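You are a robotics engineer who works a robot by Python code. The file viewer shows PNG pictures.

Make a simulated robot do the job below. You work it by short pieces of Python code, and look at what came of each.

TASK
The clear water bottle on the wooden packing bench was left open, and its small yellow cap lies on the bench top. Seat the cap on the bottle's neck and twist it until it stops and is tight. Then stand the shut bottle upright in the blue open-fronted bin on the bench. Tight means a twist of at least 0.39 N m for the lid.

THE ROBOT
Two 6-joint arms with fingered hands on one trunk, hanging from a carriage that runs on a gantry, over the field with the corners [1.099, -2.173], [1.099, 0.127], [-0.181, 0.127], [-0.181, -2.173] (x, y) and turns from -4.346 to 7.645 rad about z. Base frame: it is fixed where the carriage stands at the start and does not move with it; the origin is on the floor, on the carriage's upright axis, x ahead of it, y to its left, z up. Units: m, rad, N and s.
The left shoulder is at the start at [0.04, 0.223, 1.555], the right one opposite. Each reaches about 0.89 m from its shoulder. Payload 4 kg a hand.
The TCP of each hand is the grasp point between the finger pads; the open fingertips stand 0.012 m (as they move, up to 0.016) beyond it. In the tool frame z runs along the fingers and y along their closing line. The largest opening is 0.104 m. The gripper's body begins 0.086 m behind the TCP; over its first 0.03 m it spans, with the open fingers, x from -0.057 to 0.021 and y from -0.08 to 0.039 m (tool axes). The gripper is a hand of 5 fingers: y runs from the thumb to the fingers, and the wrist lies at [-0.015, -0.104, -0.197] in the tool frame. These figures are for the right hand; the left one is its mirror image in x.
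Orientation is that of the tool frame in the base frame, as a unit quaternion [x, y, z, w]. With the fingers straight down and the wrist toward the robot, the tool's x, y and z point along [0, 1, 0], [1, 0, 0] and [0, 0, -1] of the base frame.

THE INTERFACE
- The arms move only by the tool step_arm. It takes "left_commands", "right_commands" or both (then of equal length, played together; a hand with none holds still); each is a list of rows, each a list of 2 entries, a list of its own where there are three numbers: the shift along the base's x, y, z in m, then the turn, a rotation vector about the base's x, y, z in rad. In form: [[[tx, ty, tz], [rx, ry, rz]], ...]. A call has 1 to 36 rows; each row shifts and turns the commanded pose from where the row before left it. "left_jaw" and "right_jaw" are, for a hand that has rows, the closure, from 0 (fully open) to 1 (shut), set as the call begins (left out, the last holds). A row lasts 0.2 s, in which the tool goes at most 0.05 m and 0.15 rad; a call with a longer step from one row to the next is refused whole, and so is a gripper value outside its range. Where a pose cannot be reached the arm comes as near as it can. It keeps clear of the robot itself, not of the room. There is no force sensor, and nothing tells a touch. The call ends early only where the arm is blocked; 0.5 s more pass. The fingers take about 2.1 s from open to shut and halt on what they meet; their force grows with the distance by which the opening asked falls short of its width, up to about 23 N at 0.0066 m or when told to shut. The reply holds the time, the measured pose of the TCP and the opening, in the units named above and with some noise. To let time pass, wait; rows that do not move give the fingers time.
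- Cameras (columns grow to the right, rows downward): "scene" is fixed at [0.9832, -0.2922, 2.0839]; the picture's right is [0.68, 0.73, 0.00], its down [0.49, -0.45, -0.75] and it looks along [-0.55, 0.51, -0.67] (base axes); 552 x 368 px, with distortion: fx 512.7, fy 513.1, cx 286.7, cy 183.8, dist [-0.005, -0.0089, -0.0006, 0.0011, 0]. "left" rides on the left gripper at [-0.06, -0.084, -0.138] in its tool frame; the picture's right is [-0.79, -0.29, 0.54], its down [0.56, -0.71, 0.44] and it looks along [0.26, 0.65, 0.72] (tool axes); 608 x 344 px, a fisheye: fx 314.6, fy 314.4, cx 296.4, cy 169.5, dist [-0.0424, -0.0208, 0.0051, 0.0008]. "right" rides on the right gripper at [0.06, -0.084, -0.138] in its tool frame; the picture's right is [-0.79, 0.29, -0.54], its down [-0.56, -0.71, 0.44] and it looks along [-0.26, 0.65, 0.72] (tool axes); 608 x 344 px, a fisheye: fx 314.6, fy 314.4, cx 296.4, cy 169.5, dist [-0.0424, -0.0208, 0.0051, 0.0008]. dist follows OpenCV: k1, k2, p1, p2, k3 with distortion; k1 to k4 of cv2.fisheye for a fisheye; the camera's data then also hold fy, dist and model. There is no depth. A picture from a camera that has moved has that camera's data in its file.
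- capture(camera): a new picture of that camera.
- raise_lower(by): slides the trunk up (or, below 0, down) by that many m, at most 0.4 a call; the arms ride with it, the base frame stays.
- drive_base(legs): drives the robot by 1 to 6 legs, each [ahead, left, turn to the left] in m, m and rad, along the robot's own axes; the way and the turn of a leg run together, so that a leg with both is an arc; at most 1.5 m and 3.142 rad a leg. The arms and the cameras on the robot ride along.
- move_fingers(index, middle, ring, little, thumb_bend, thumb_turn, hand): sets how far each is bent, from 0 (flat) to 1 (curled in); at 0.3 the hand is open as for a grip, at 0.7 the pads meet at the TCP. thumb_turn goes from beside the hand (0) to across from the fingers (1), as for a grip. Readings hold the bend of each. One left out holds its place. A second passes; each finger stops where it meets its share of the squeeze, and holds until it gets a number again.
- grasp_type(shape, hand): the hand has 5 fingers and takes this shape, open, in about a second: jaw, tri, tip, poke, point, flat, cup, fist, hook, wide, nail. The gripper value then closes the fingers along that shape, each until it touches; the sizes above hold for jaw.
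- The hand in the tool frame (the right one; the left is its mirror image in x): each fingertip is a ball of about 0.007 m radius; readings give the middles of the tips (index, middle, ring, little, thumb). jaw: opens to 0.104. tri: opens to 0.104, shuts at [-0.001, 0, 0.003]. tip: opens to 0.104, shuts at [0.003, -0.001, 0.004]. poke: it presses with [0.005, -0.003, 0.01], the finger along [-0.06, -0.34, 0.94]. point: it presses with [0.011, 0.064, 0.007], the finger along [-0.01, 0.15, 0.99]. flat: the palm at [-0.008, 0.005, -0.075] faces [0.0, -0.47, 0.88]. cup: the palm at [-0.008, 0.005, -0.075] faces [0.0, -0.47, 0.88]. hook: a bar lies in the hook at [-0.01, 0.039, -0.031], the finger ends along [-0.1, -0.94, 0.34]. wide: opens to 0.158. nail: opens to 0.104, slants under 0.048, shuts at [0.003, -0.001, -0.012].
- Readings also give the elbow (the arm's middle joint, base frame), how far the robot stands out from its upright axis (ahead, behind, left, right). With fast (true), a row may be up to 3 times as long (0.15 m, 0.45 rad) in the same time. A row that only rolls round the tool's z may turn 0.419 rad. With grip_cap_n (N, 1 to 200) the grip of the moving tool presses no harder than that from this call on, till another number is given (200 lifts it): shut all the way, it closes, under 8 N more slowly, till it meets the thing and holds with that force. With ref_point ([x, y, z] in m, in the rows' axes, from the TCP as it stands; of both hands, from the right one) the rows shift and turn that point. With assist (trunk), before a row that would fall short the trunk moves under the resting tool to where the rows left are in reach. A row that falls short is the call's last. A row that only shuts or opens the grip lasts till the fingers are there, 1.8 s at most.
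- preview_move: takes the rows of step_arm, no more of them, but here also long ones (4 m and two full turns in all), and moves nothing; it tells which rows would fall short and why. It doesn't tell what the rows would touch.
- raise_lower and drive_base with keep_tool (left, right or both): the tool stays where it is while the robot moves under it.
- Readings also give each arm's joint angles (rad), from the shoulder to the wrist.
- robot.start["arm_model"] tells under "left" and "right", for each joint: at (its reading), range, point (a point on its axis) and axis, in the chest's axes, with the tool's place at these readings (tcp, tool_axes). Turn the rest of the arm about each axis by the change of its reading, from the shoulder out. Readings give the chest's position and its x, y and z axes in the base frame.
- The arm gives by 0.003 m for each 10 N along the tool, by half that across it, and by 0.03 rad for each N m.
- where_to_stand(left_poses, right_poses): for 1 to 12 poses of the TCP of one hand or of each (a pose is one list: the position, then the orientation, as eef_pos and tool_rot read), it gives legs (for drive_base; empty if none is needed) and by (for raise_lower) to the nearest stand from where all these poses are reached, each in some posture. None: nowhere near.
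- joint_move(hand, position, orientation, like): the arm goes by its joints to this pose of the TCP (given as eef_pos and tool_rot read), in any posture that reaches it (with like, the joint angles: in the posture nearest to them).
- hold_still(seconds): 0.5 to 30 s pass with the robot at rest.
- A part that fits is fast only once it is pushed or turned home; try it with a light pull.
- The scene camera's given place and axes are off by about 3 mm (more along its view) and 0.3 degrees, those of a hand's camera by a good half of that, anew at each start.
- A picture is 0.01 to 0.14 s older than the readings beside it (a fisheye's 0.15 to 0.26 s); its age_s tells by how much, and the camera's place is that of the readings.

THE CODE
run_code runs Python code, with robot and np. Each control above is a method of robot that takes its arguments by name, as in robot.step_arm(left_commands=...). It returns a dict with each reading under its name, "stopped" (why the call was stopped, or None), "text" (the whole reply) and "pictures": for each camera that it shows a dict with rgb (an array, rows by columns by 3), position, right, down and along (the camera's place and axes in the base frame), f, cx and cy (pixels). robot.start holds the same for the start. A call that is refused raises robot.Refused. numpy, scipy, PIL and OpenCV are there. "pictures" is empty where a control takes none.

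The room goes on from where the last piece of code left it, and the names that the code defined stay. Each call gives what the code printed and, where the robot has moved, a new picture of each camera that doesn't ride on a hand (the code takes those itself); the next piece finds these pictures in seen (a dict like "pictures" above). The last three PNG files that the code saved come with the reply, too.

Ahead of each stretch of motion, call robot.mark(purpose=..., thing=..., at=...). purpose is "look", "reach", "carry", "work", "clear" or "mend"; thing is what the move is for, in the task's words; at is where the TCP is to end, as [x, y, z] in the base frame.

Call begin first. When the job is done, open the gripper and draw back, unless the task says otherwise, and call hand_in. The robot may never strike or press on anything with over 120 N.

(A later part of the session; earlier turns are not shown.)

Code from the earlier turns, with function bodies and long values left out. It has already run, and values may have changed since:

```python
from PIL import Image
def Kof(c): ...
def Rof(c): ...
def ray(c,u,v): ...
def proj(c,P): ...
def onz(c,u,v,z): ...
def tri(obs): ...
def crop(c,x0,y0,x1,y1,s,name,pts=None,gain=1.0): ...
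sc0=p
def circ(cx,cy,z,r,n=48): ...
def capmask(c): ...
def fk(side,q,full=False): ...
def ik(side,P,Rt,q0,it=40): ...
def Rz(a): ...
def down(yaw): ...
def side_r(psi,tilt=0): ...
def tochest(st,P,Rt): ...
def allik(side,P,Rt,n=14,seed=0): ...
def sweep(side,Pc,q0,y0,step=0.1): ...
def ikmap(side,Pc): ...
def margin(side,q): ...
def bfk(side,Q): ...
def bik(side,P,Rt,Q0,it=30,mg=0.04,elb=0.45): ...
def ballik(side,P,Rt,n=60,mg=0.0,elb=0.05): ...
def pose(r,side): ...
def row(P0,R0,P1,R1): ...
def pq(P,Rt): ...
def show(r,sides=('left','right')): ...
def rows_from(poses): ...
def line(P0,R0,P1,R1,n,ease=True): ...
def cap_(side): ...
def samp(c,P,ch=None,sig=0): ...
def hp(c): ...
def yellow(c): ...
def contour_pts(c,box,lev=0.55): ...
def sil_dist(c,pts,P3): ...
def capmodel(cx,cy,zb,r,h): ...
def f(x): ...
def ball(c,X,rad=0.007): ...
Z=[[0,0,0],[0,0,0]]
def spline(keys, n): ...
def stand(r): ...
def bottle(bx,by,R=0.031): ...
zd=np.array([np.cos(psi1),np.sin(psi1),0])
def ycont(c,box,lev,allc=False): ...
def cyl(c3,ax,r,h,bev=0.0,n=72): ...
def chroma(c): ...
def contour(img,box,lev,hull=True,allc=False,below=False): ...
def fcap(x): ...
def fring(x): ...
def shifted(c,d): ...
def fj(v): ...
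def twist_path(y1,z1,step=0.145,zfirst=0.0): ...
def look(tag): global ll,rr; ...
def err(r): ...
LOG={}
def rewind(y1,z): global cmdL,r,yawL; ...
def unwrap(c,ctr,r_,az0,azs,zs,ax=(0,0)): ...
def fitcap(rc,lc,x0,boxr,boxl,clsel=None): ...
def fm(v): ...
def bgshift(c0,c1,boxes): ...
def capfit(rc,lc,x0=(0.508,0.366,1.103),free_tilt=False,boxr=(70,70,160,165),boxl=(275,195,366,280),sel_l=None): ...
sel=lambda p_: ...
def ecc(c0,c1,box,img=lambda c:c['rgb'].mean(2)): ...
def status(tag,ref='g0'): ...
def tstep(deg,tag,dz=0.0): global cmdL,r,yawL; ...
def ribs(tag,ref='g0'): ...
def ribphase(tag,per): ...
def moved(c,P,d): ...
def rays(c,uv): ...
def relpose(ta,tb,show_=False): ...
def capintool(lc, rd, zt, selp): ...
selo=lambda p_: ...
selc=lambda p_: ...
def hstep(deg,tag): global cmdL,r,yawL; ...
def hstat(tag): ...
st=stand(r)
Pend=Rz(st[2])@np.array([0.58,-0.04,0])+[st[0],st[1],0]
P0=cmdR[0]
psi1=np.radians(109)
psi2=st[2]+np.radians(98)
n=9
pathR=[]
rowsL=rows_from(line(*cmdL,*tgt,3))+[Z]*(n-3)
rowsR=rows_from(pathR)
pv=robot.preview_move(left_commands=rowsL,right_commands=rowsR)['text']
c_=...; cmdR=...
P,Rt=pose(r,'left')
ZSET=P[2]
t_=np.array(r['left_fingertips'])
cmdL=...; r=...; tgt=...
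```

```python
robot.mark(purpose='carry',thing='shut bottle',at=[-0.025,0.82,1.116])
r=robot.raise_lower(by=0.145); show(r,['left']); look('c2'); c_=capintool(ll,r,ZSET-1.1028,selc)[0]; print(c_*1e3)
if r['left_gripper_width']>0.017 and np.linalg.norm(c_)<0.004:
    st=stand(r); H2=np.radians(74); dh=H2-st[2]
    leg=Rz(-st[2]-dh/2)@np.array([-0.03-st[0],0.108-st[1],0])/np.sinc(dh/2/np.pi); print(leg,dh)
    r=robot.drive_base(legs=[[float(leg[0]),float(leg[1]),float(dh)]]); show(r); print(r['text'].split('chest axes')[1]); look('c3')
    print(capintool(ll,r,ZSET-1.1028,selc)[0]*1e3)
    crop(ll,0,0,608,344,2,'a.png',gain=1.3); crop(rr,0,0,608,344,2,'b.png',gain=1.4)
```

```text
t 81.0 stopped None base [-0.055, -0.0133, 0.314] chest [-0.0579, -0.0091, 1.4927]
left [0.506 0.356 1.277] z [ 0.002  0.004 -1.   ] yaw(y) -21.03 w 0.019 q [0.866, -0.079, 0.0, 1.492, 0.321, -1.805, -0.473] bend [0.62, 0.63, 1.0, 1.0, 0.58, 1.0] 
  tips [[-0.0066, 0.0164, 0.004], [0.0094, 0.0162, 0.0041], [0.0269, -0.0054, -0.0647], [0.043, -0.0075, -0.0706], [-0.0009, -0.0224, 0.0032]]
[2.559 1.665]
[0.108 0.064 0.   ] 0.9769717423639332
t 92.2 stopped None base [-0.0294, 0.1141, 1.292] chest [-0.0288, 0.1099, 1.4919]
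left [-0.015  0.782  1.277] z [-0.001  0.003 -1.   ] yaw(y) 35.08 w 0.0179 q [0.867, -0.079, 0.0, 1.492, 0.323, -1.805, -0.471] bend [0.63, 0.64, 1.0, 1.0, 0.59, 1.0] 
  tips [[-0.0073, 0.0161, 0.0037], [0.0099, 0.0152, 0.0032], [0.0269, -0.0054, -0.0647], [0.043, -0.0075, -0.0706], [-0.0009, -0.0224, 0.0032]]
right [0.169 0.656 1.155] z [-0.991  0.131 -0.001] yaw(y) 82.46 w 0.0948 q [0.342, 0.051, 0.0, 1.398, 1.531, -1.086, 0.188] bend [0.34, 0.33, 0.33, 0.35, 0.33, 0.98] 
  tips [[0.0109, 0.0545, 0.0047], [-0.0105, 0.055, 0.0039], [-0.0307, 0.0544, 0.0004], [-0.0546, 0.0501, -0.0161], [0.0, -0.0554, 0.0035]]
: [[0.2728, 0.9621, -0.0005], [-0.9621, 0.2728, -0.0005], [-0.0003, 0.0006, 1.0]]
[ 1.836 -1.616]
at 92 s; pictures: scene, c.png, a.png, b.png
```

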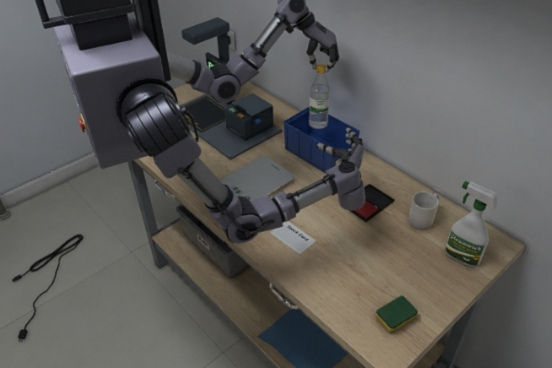

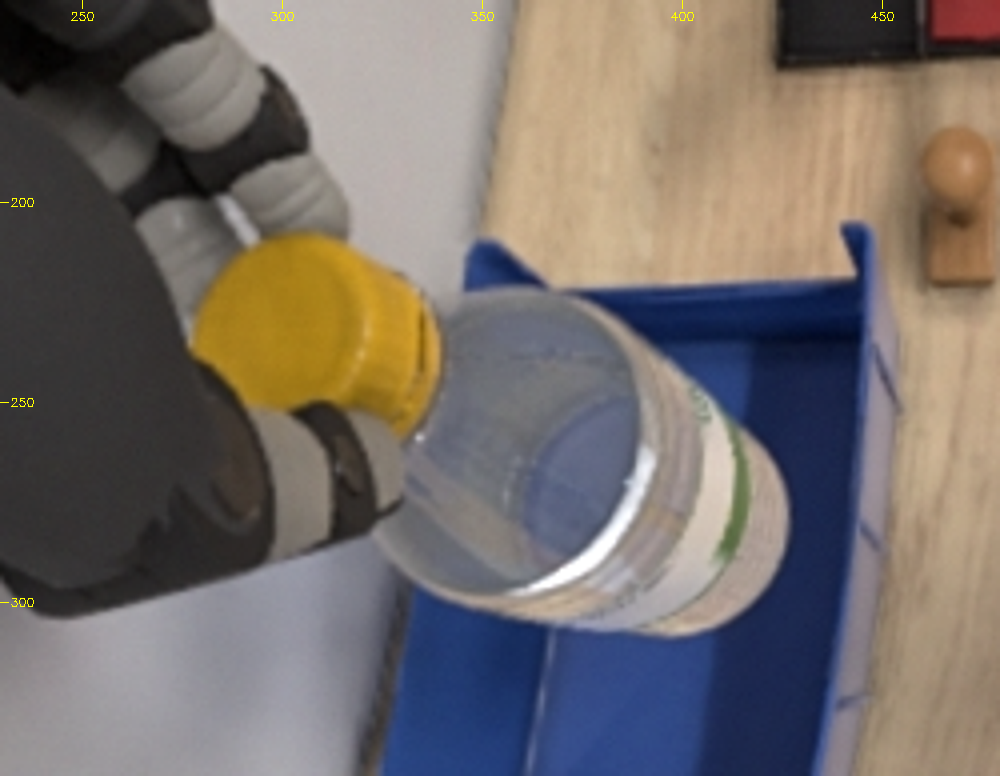

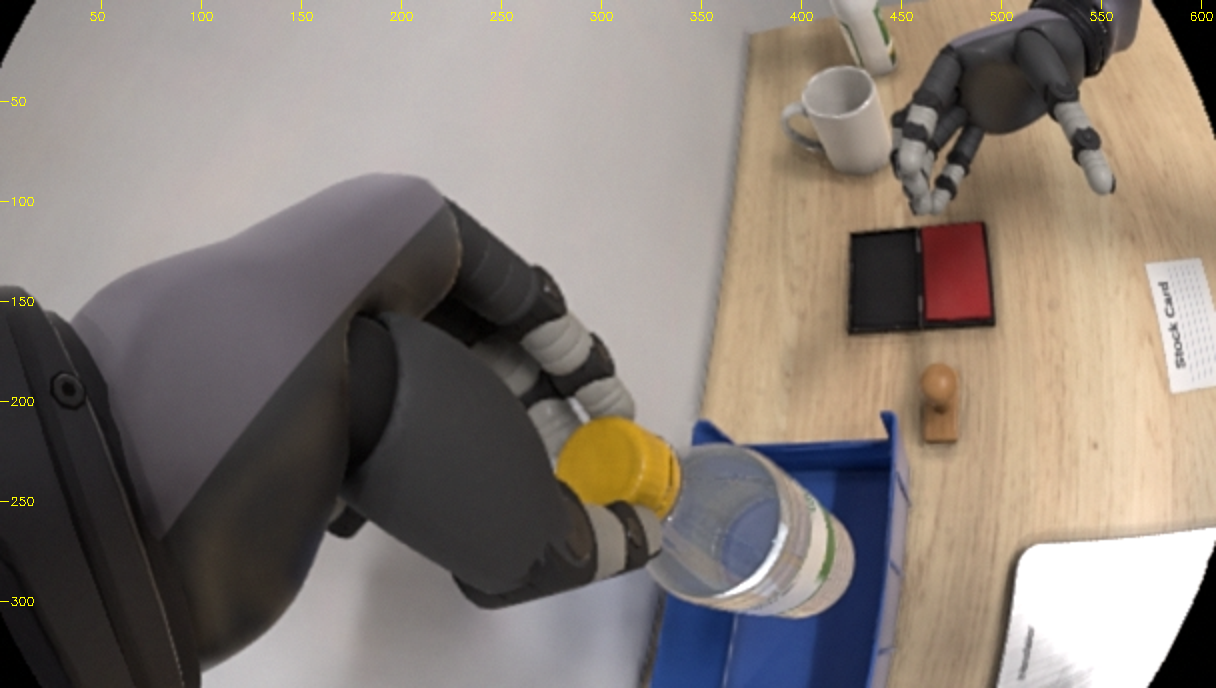

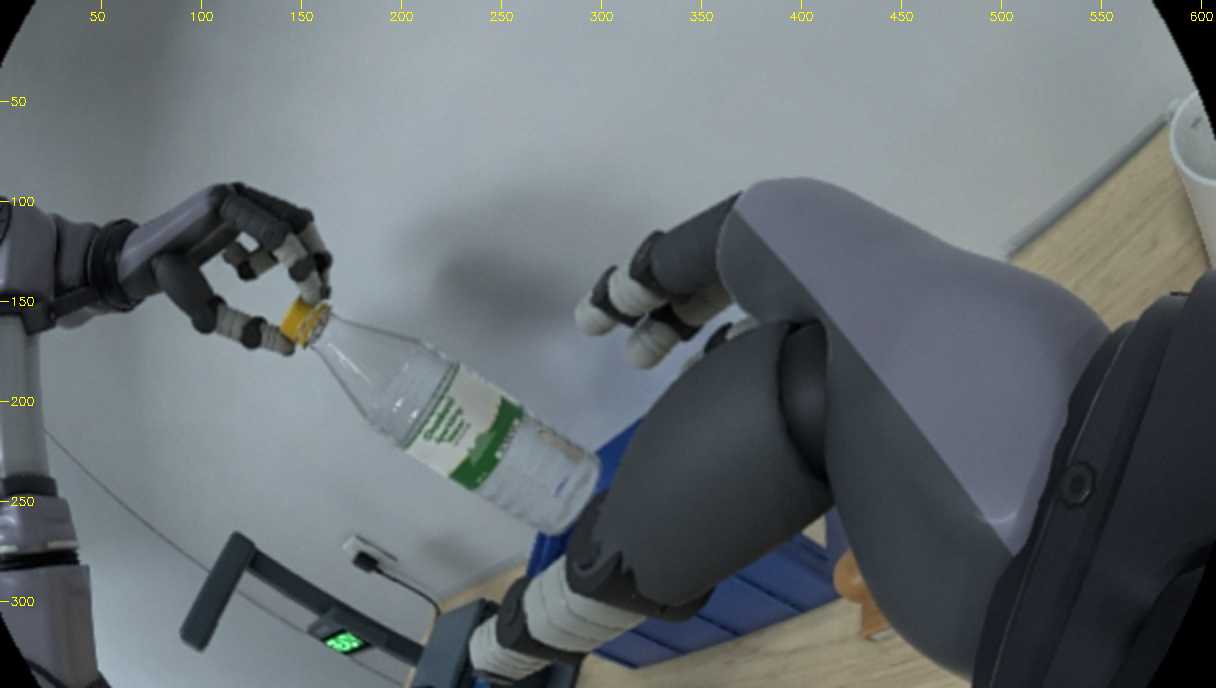

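```python
print(tri([(sc0,358.5,130),(ll,349,210)]),tri([(sc0,334,147.5),(ll,444,206)]))
for z in (1.025,):
    print([onz(ll,u,v_,z) for u,v_ in ((444,206),(444.5,260),(435,335),(349,210),(331,310),(326,340))])
print('floor',[onz(ll,u,v_,0.904) for u,v_ in ((367,310),(363,340),(405,235),(443,235))])
```

```text
(array([0.083, 0.887, 1.03 ]), [0.0007952950003835627, 0.0007952950003832022]) (array([0.091, 0.751, 1.028]), [0.0033830371706580105, 0.003383037170657867])
[array([0.089, 0.748, 1.025]), array([0.018, 0.741, 1.025]), array([-0.077,  0.737,  1.025]), array([0.084, 0.888, 1.025]), array([-0.063,  0.886,  1.025]), array([-0.107,  0.883,  1.025])]
floor [array([-0.056,  0.88 ,  0.904]), array([-0.11 ,  0.875,  0.904]), array([0.081, 0.834, 0.904]), array([0.082, 0.766, 0.904])]
at 92 s; pictures: none, as the robot has not moved
```

```python
P0,R0=pose(r,'left'); yw=np.arctan2(R0[1,1],R0[0,1]); T=np.array([-0.022,0.814])
zs=[1.274,1.266,1.252,1.232,1.208,1.184,1.162,1.144,1.131,1.123,1.119,1.116]
fr=[0.18,0.52,0.84,1,1,1,1,1,1,1,1,1]
path=[(P0,R0)]+[(np.r_[P0[:2]+(T-P0[:2])*f_,z],down(yw)) for z,f_ in zip(zs,fr)]
rows=rows_from(path); pv=robot.preview_move(left_commands=rows)['text']; print(pv[:200])
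if pv.startswith('every row'):
    robot.mark(purpose='carry',thing='shut bottle',at=[-0.022,0.814,1.116])
    r=robot.step_arm(left_commands=rows); cmdL=path[-1]; show(r,['left']); P,Rt=pose(r,'left'); print((P-cmdL[0])*1e3); look('d0')
    crop(ll,0,0,608,344,2,'a.png',gain=1.3); crop(seen['scene'],250,50,400,200,6,'b.png',gain=1.5)
    for t in ('c1','c2','c3','d0'): print(t,ecc(LOG['c1'][1],LOG[t][1],(285,203,340,240),yellow))
```

```text
every row is in reach
left fingertips at the last pose, as now bent (base frame): [[-0.007, 0.818, 1.112], [-0.017, 0.831, 1.112], [-0.043, 0.833, 1.181], [-0.054, 0.845, 1.187], [-0.042, 0.802, 1.113
t 96.6 stopped None base [-0.0295, 0.1141, 1.292] chest [-0.0291, 0.1104, 1.4921]
left [-0.024  0.813  1.117] z [-0.004  0.005 -1.   ] yaw(y) 34.97 w 0.0179 q [0.749, -0.035, 0.0, 1.166, 0.36, -1.389, -0.637] bend [0.63, 0.64, 1.0, 1.0, 0.59, 1.0] 
  tips [[-0.0073, 0.0161, 0.0037], [0.0099, 0.0152, 0.0032], [0.0269, -0.0054, -0.0647], [0.043, -0.0075, -0.0706], [-0.0009, -0.0224, 0.0032]]
[-2.3 -1.   1.1]
c1 [-0.025  0.022]
c2 [ 0.122 -0.443]
c3 [0.704 0.49 ]
d0 [ 1.942 -1.056]
at 97 s; pictures: scene, c.png, a.png, b.png
```

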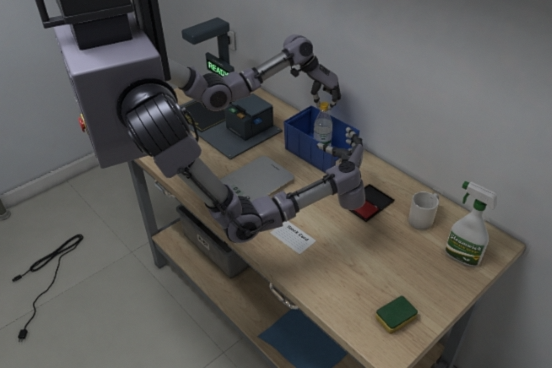

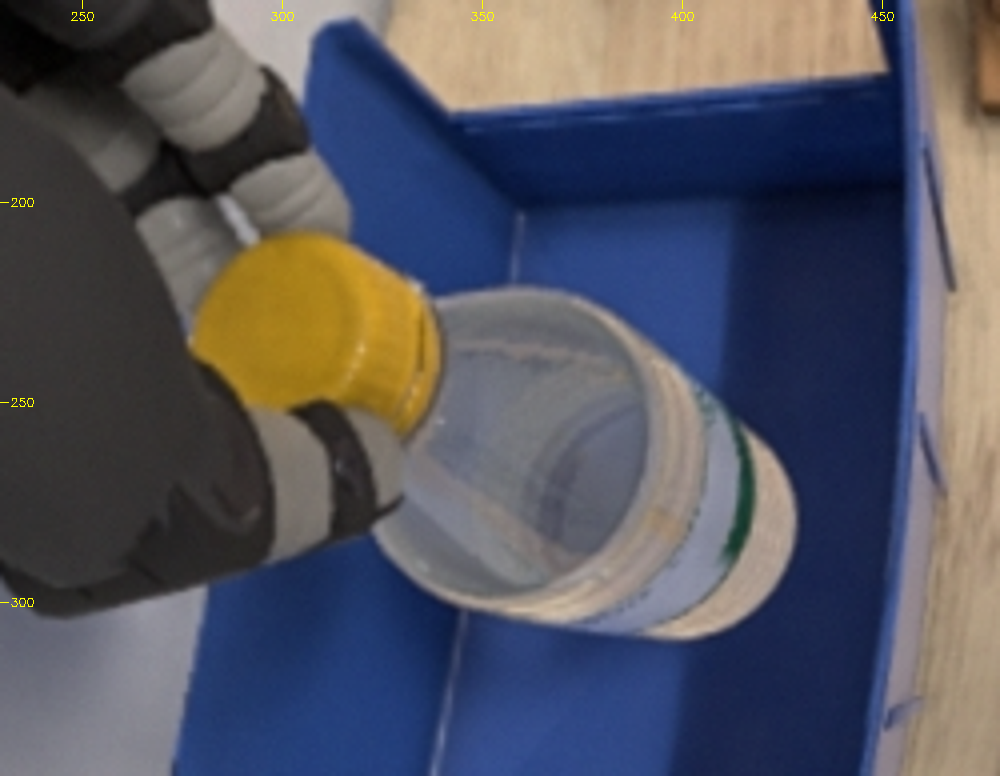

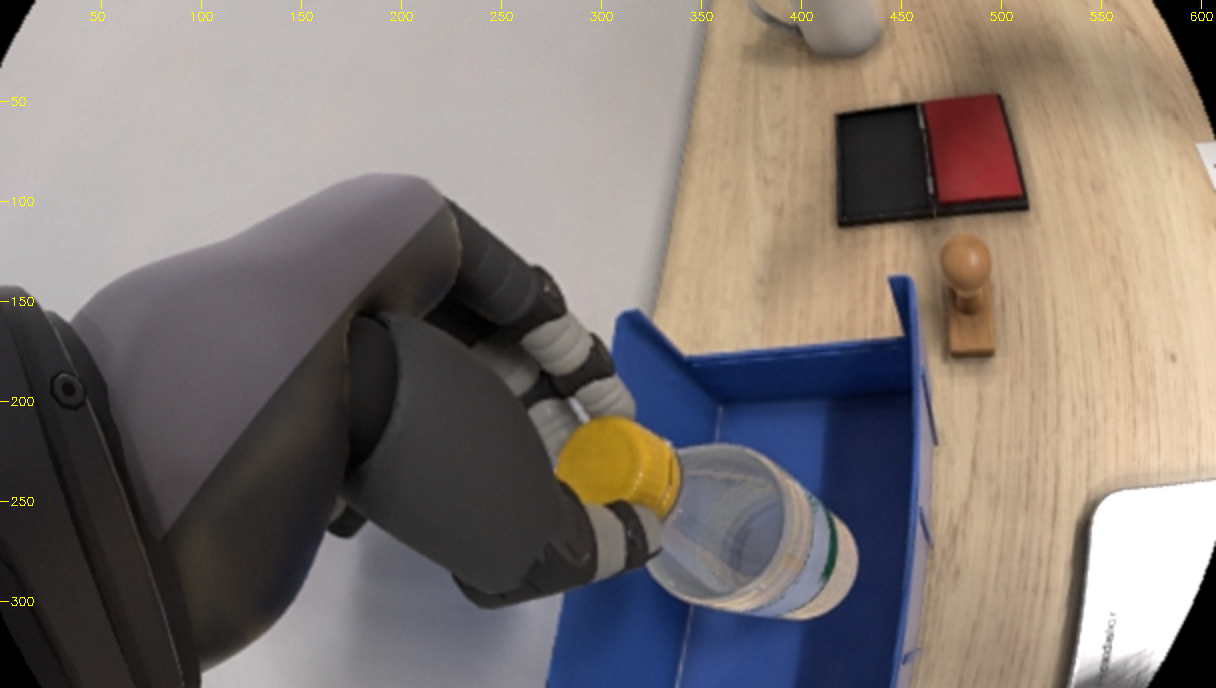

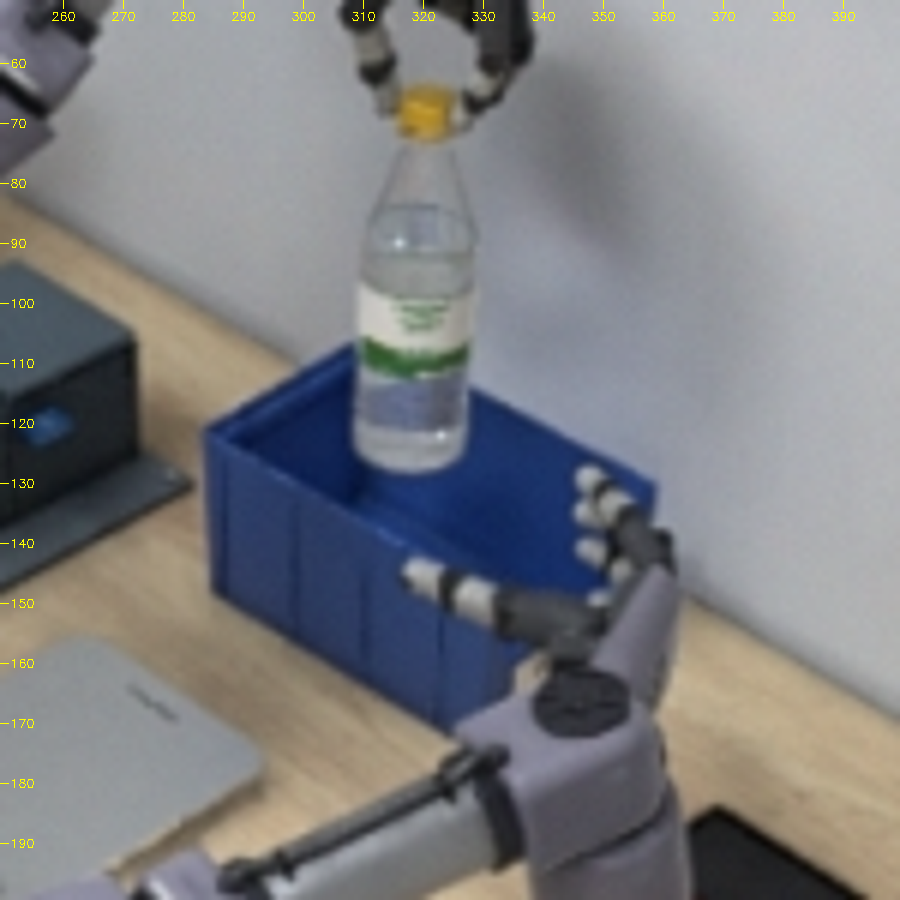

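```python
zb=r['left_eef_pos'][2]
tgt=(cmdL[0]+[0,0,-0.0025],cmdL[1]); r=robot.step_arm(left_commands=[row(*cmdL,*tgt)]); cmdL=tgt
P,Rt=pose(r,'left'); print(zb,P,(P-cmdL[0])*1e3)
if P[2]-cmdL[0][2]>0.0018:
    robot.mark(purpose='clear',thing='shut bottle',at=list(map(float,cmdL[0])))
    r=robot.step_arm(left_commands=[Z],left_jaw=0.35); show(r,['left'])
look('d1'); crop(ll,0,0,608,344,2,'a.png',gain=1.3)
```

```text
1.1171 [-0.025  0.814  1.117] [-2.5  0.3  3.4]
t 99.0 stopped None base [-0.0295, 0.1141, 1.292] chest [-0.0291, 0.1097, 1.4925]
left [-0.024  0.814  1.112] z [-0.004  0.005 -1.   ] yaw(y) 35.08 w 0.067 q [0.749, -0.033, 0.0, 1.154, 0.36, -1.381, -0.641] bend [0.44, 0.44, 0.95, 0.96, 0.44, 0.99] 
  tips [[-0.0094, 0.0398, 0.0036], [0.0098, 0.0408, 0.0037], [0.0262, -0.0067, -0.0566], [0.0422, -0.0085, -0.0618], [0.0003, -0.0418, 0.0033]]
at 99 s; pictures: scene, b.png, c.png, a.png
```

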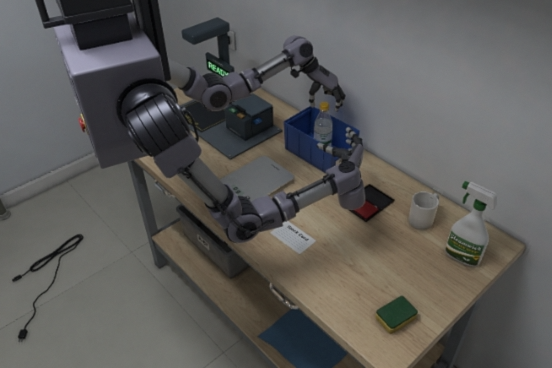

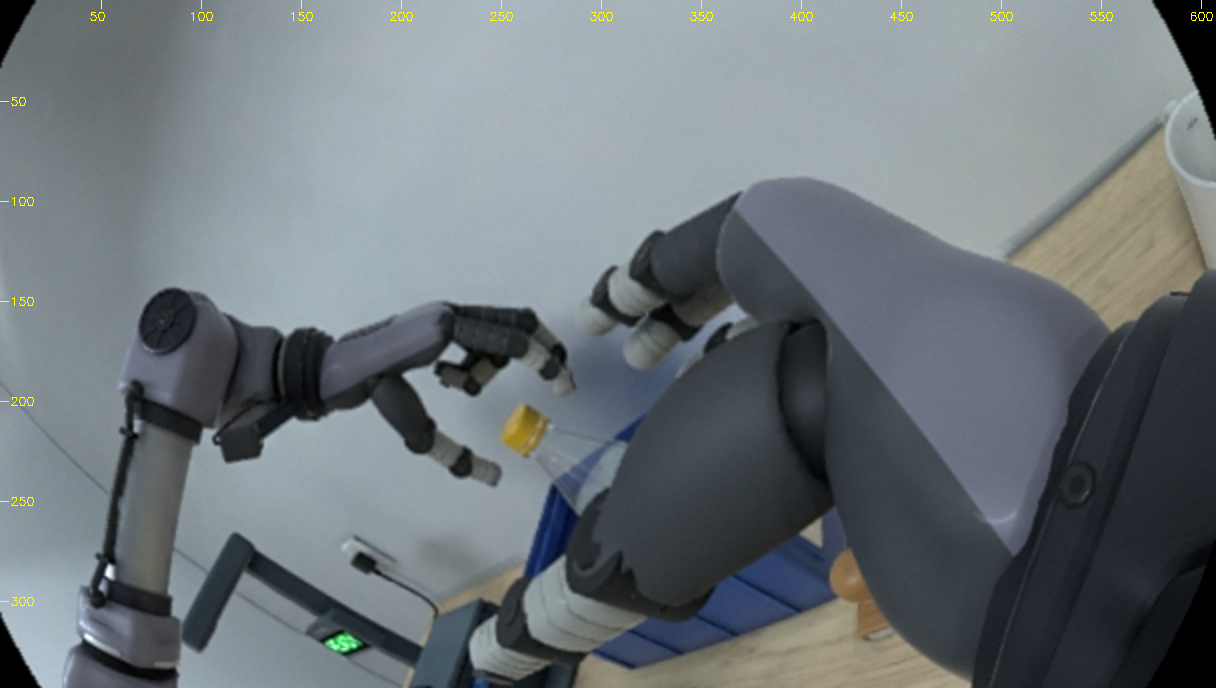

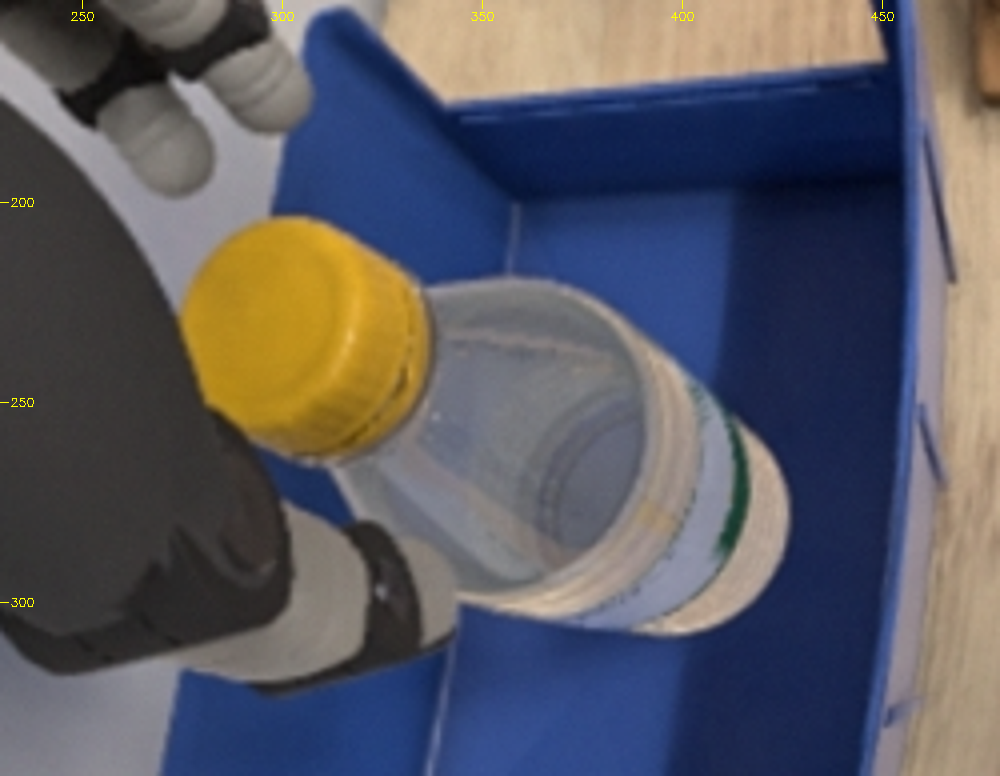

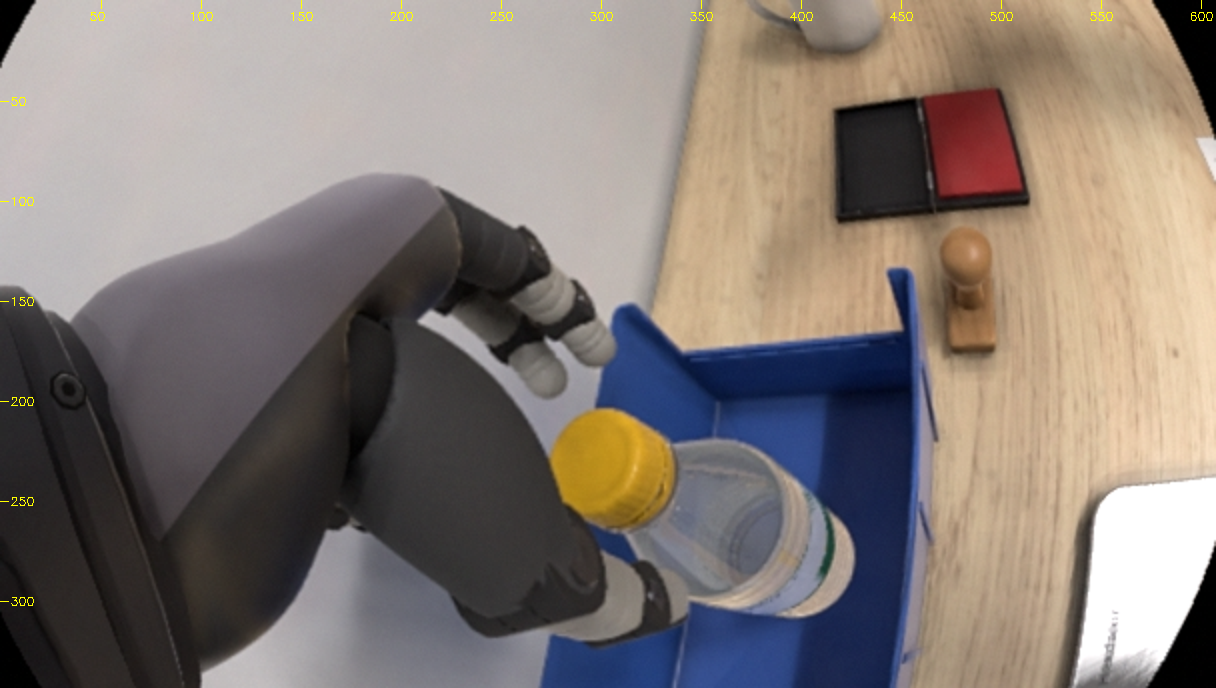

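```python
x0_,y0_=cmdL[0][:2]
path=spline([(0,[*cmdL[0],yw]),(0.3,[x0_-0.001,y0_-0.003,1.16,yw]),(0.6,[-0.04,0.765,1.195,yw]),(1,[-0.07,0.675,1.205,yw])],8); path[0]=cmdL
rows=rows_from(path); pv=robot.preview_move(left_commands=rows)['text']; print(pv[:200])
if pv.startswith('every row'):
    robot.mark(purpose='clear',thing='shut bottle',at=[-0.07,0.675,1.205])
    r=robot.step_arm(left_commands=rows,left_jaw=0.0); cmdL=path[-1]; show(r)
look('end'); scE=robot.capture(camera='scene')['pictures']['scene']
crop(ll,0,0,608,344,2,'a.png',gain=1.2); crop(scE,260,70,400,200,7,'b.png',proj(scE,bottle(-0.023,0.814)+[0,0,0.003]),gain=1.3)
Image.fromarray(np.vstack([sc0['rgb'],scE['rgb']])).resize((1104,1472),Image.LANCZOS).save('c.png')
```

```text
every row is in reach
left fingertips at the last pose, as now bent (base frame): [[-0.034, 0.691, 1.201], [-0.044, 0.707, 1.201], [-0.092, 0.692, 1.261], [-0.103, 0.704, 1.267], [-0.106, 0.651, 1.202
t 101.1 stopped None base [-0.0295, 0.1141, 1.292] chest [-0.029, 0.1098, 1.4925]
left [-0.071  0.675  1.205] z [-0.003  0.006 -1.   ] yaw(y) 35.23 w 0.0992 q [0.464, -0.033, 0.0, 1.991, 0.374, -1.899, -0.454] bend [0.3, 0.3, 0.95, 0.96, 0.33, 0.97] 
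  tips [[-0.0107, 0.0585, 0.003], [0.01, 0.0584, 0.004], [0.0262, -0.0067, -0.0566], [0.0422, -0.0085, -0.0618], [-0.0013, -0.0604, 0.002]]
right [0.169 0.656 1.155] z [-0.991  0.131 -0.001] yaw(y) 82.46 w 0.0948 q [0.342, 0.051, 0.0, 1.398, 1.531, -1.084, 0.188] bend [0.34, 0.33, 0.33, 0.35, 0.33, 0.98] 
  tips [[0.0109, 0.0545, 0.0047], [-0.0105, 0.055, 0.0039], [-0.0307, 0.0544, 0.0004], [-0.0546, 0.0501, -0.0161], [0.0, -0.0554, 0.0035]]
at 101 s; pictures: scene, a.png, b.png, c.png
```

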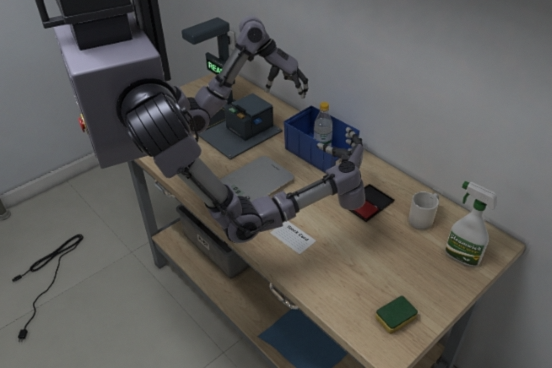

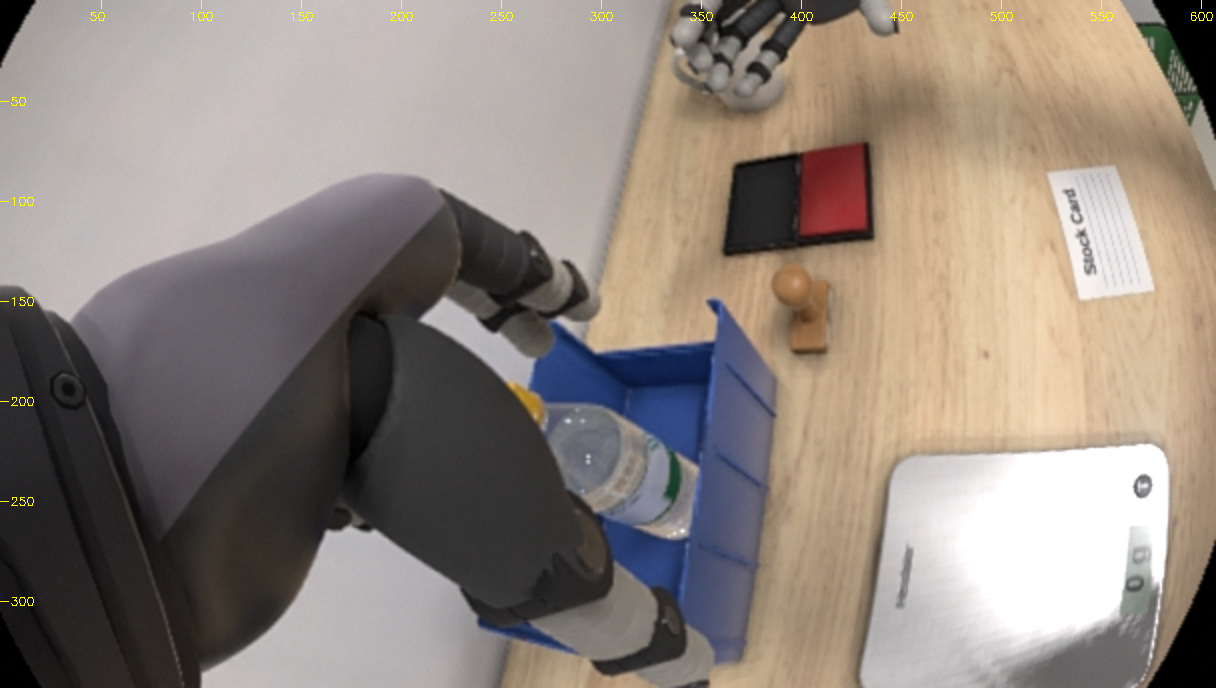

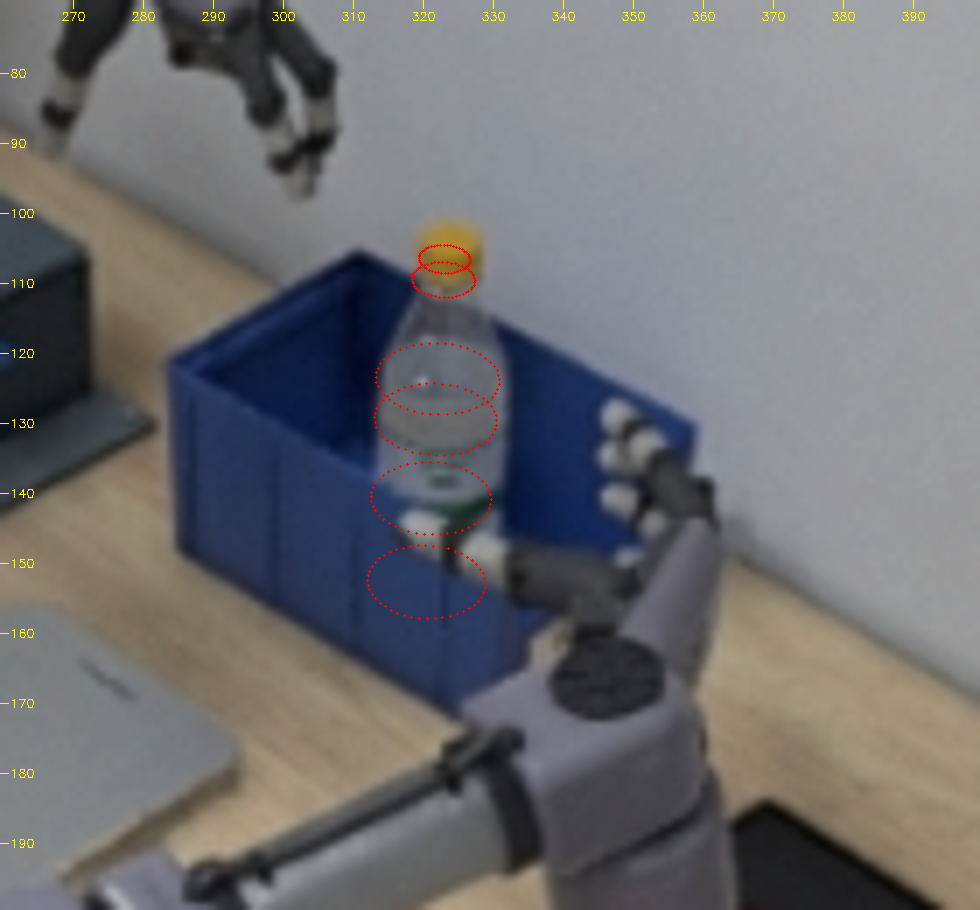

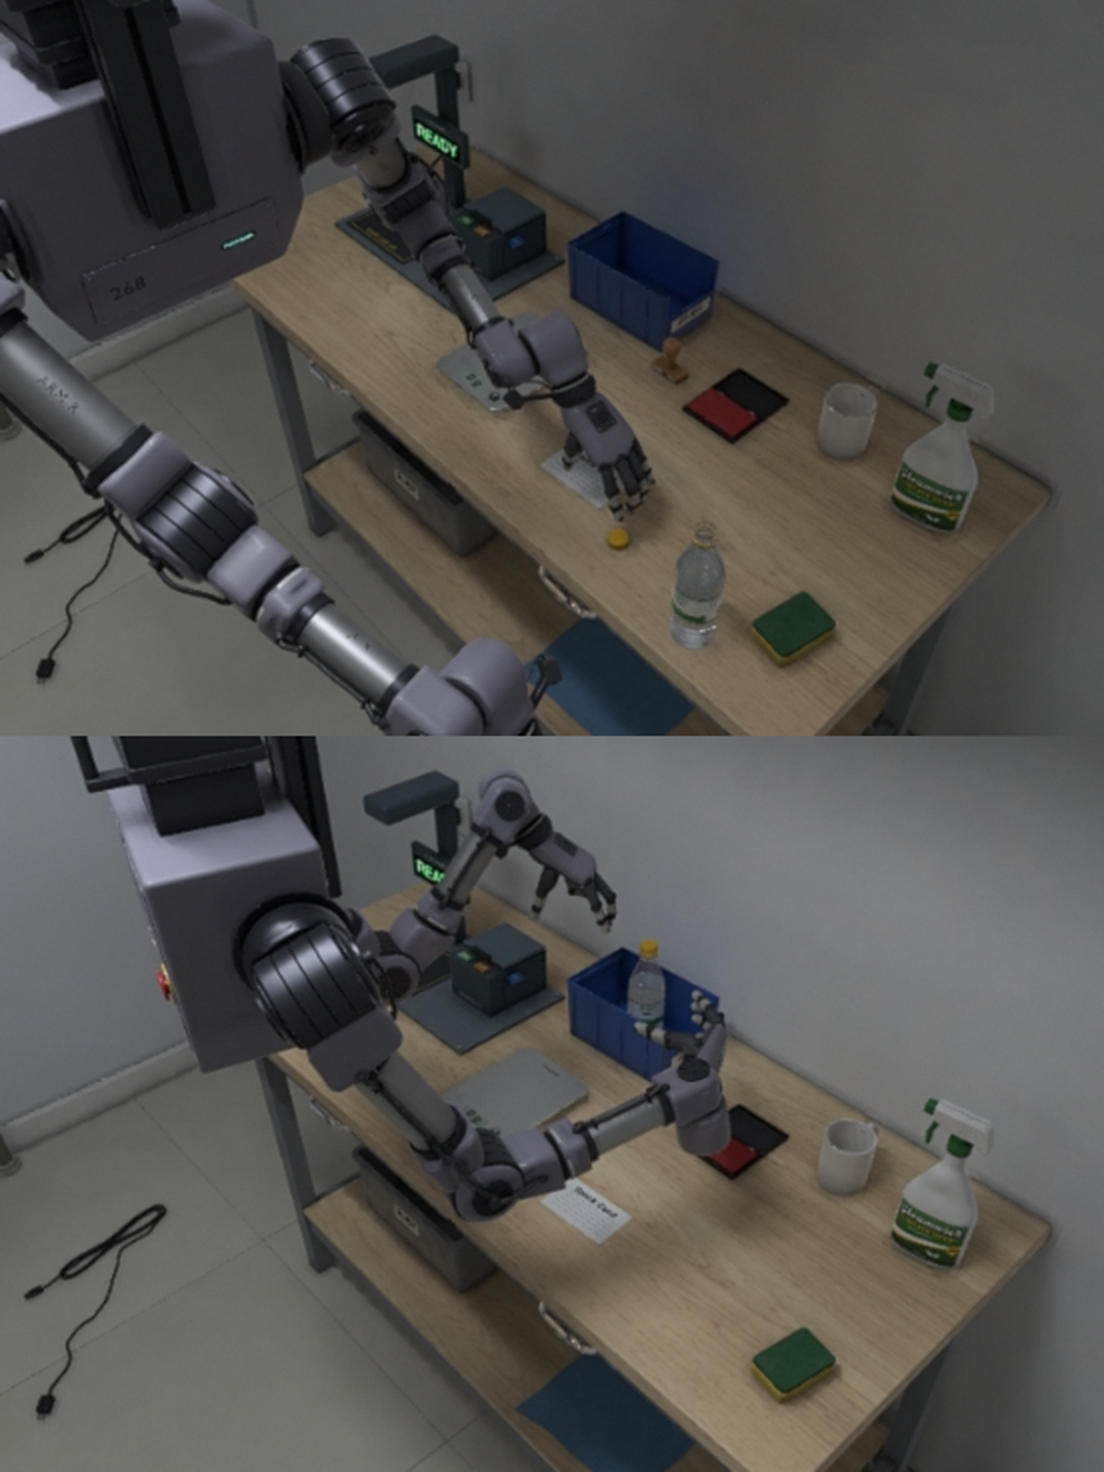

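Request:
hand_in()

```text
Handed in.
```

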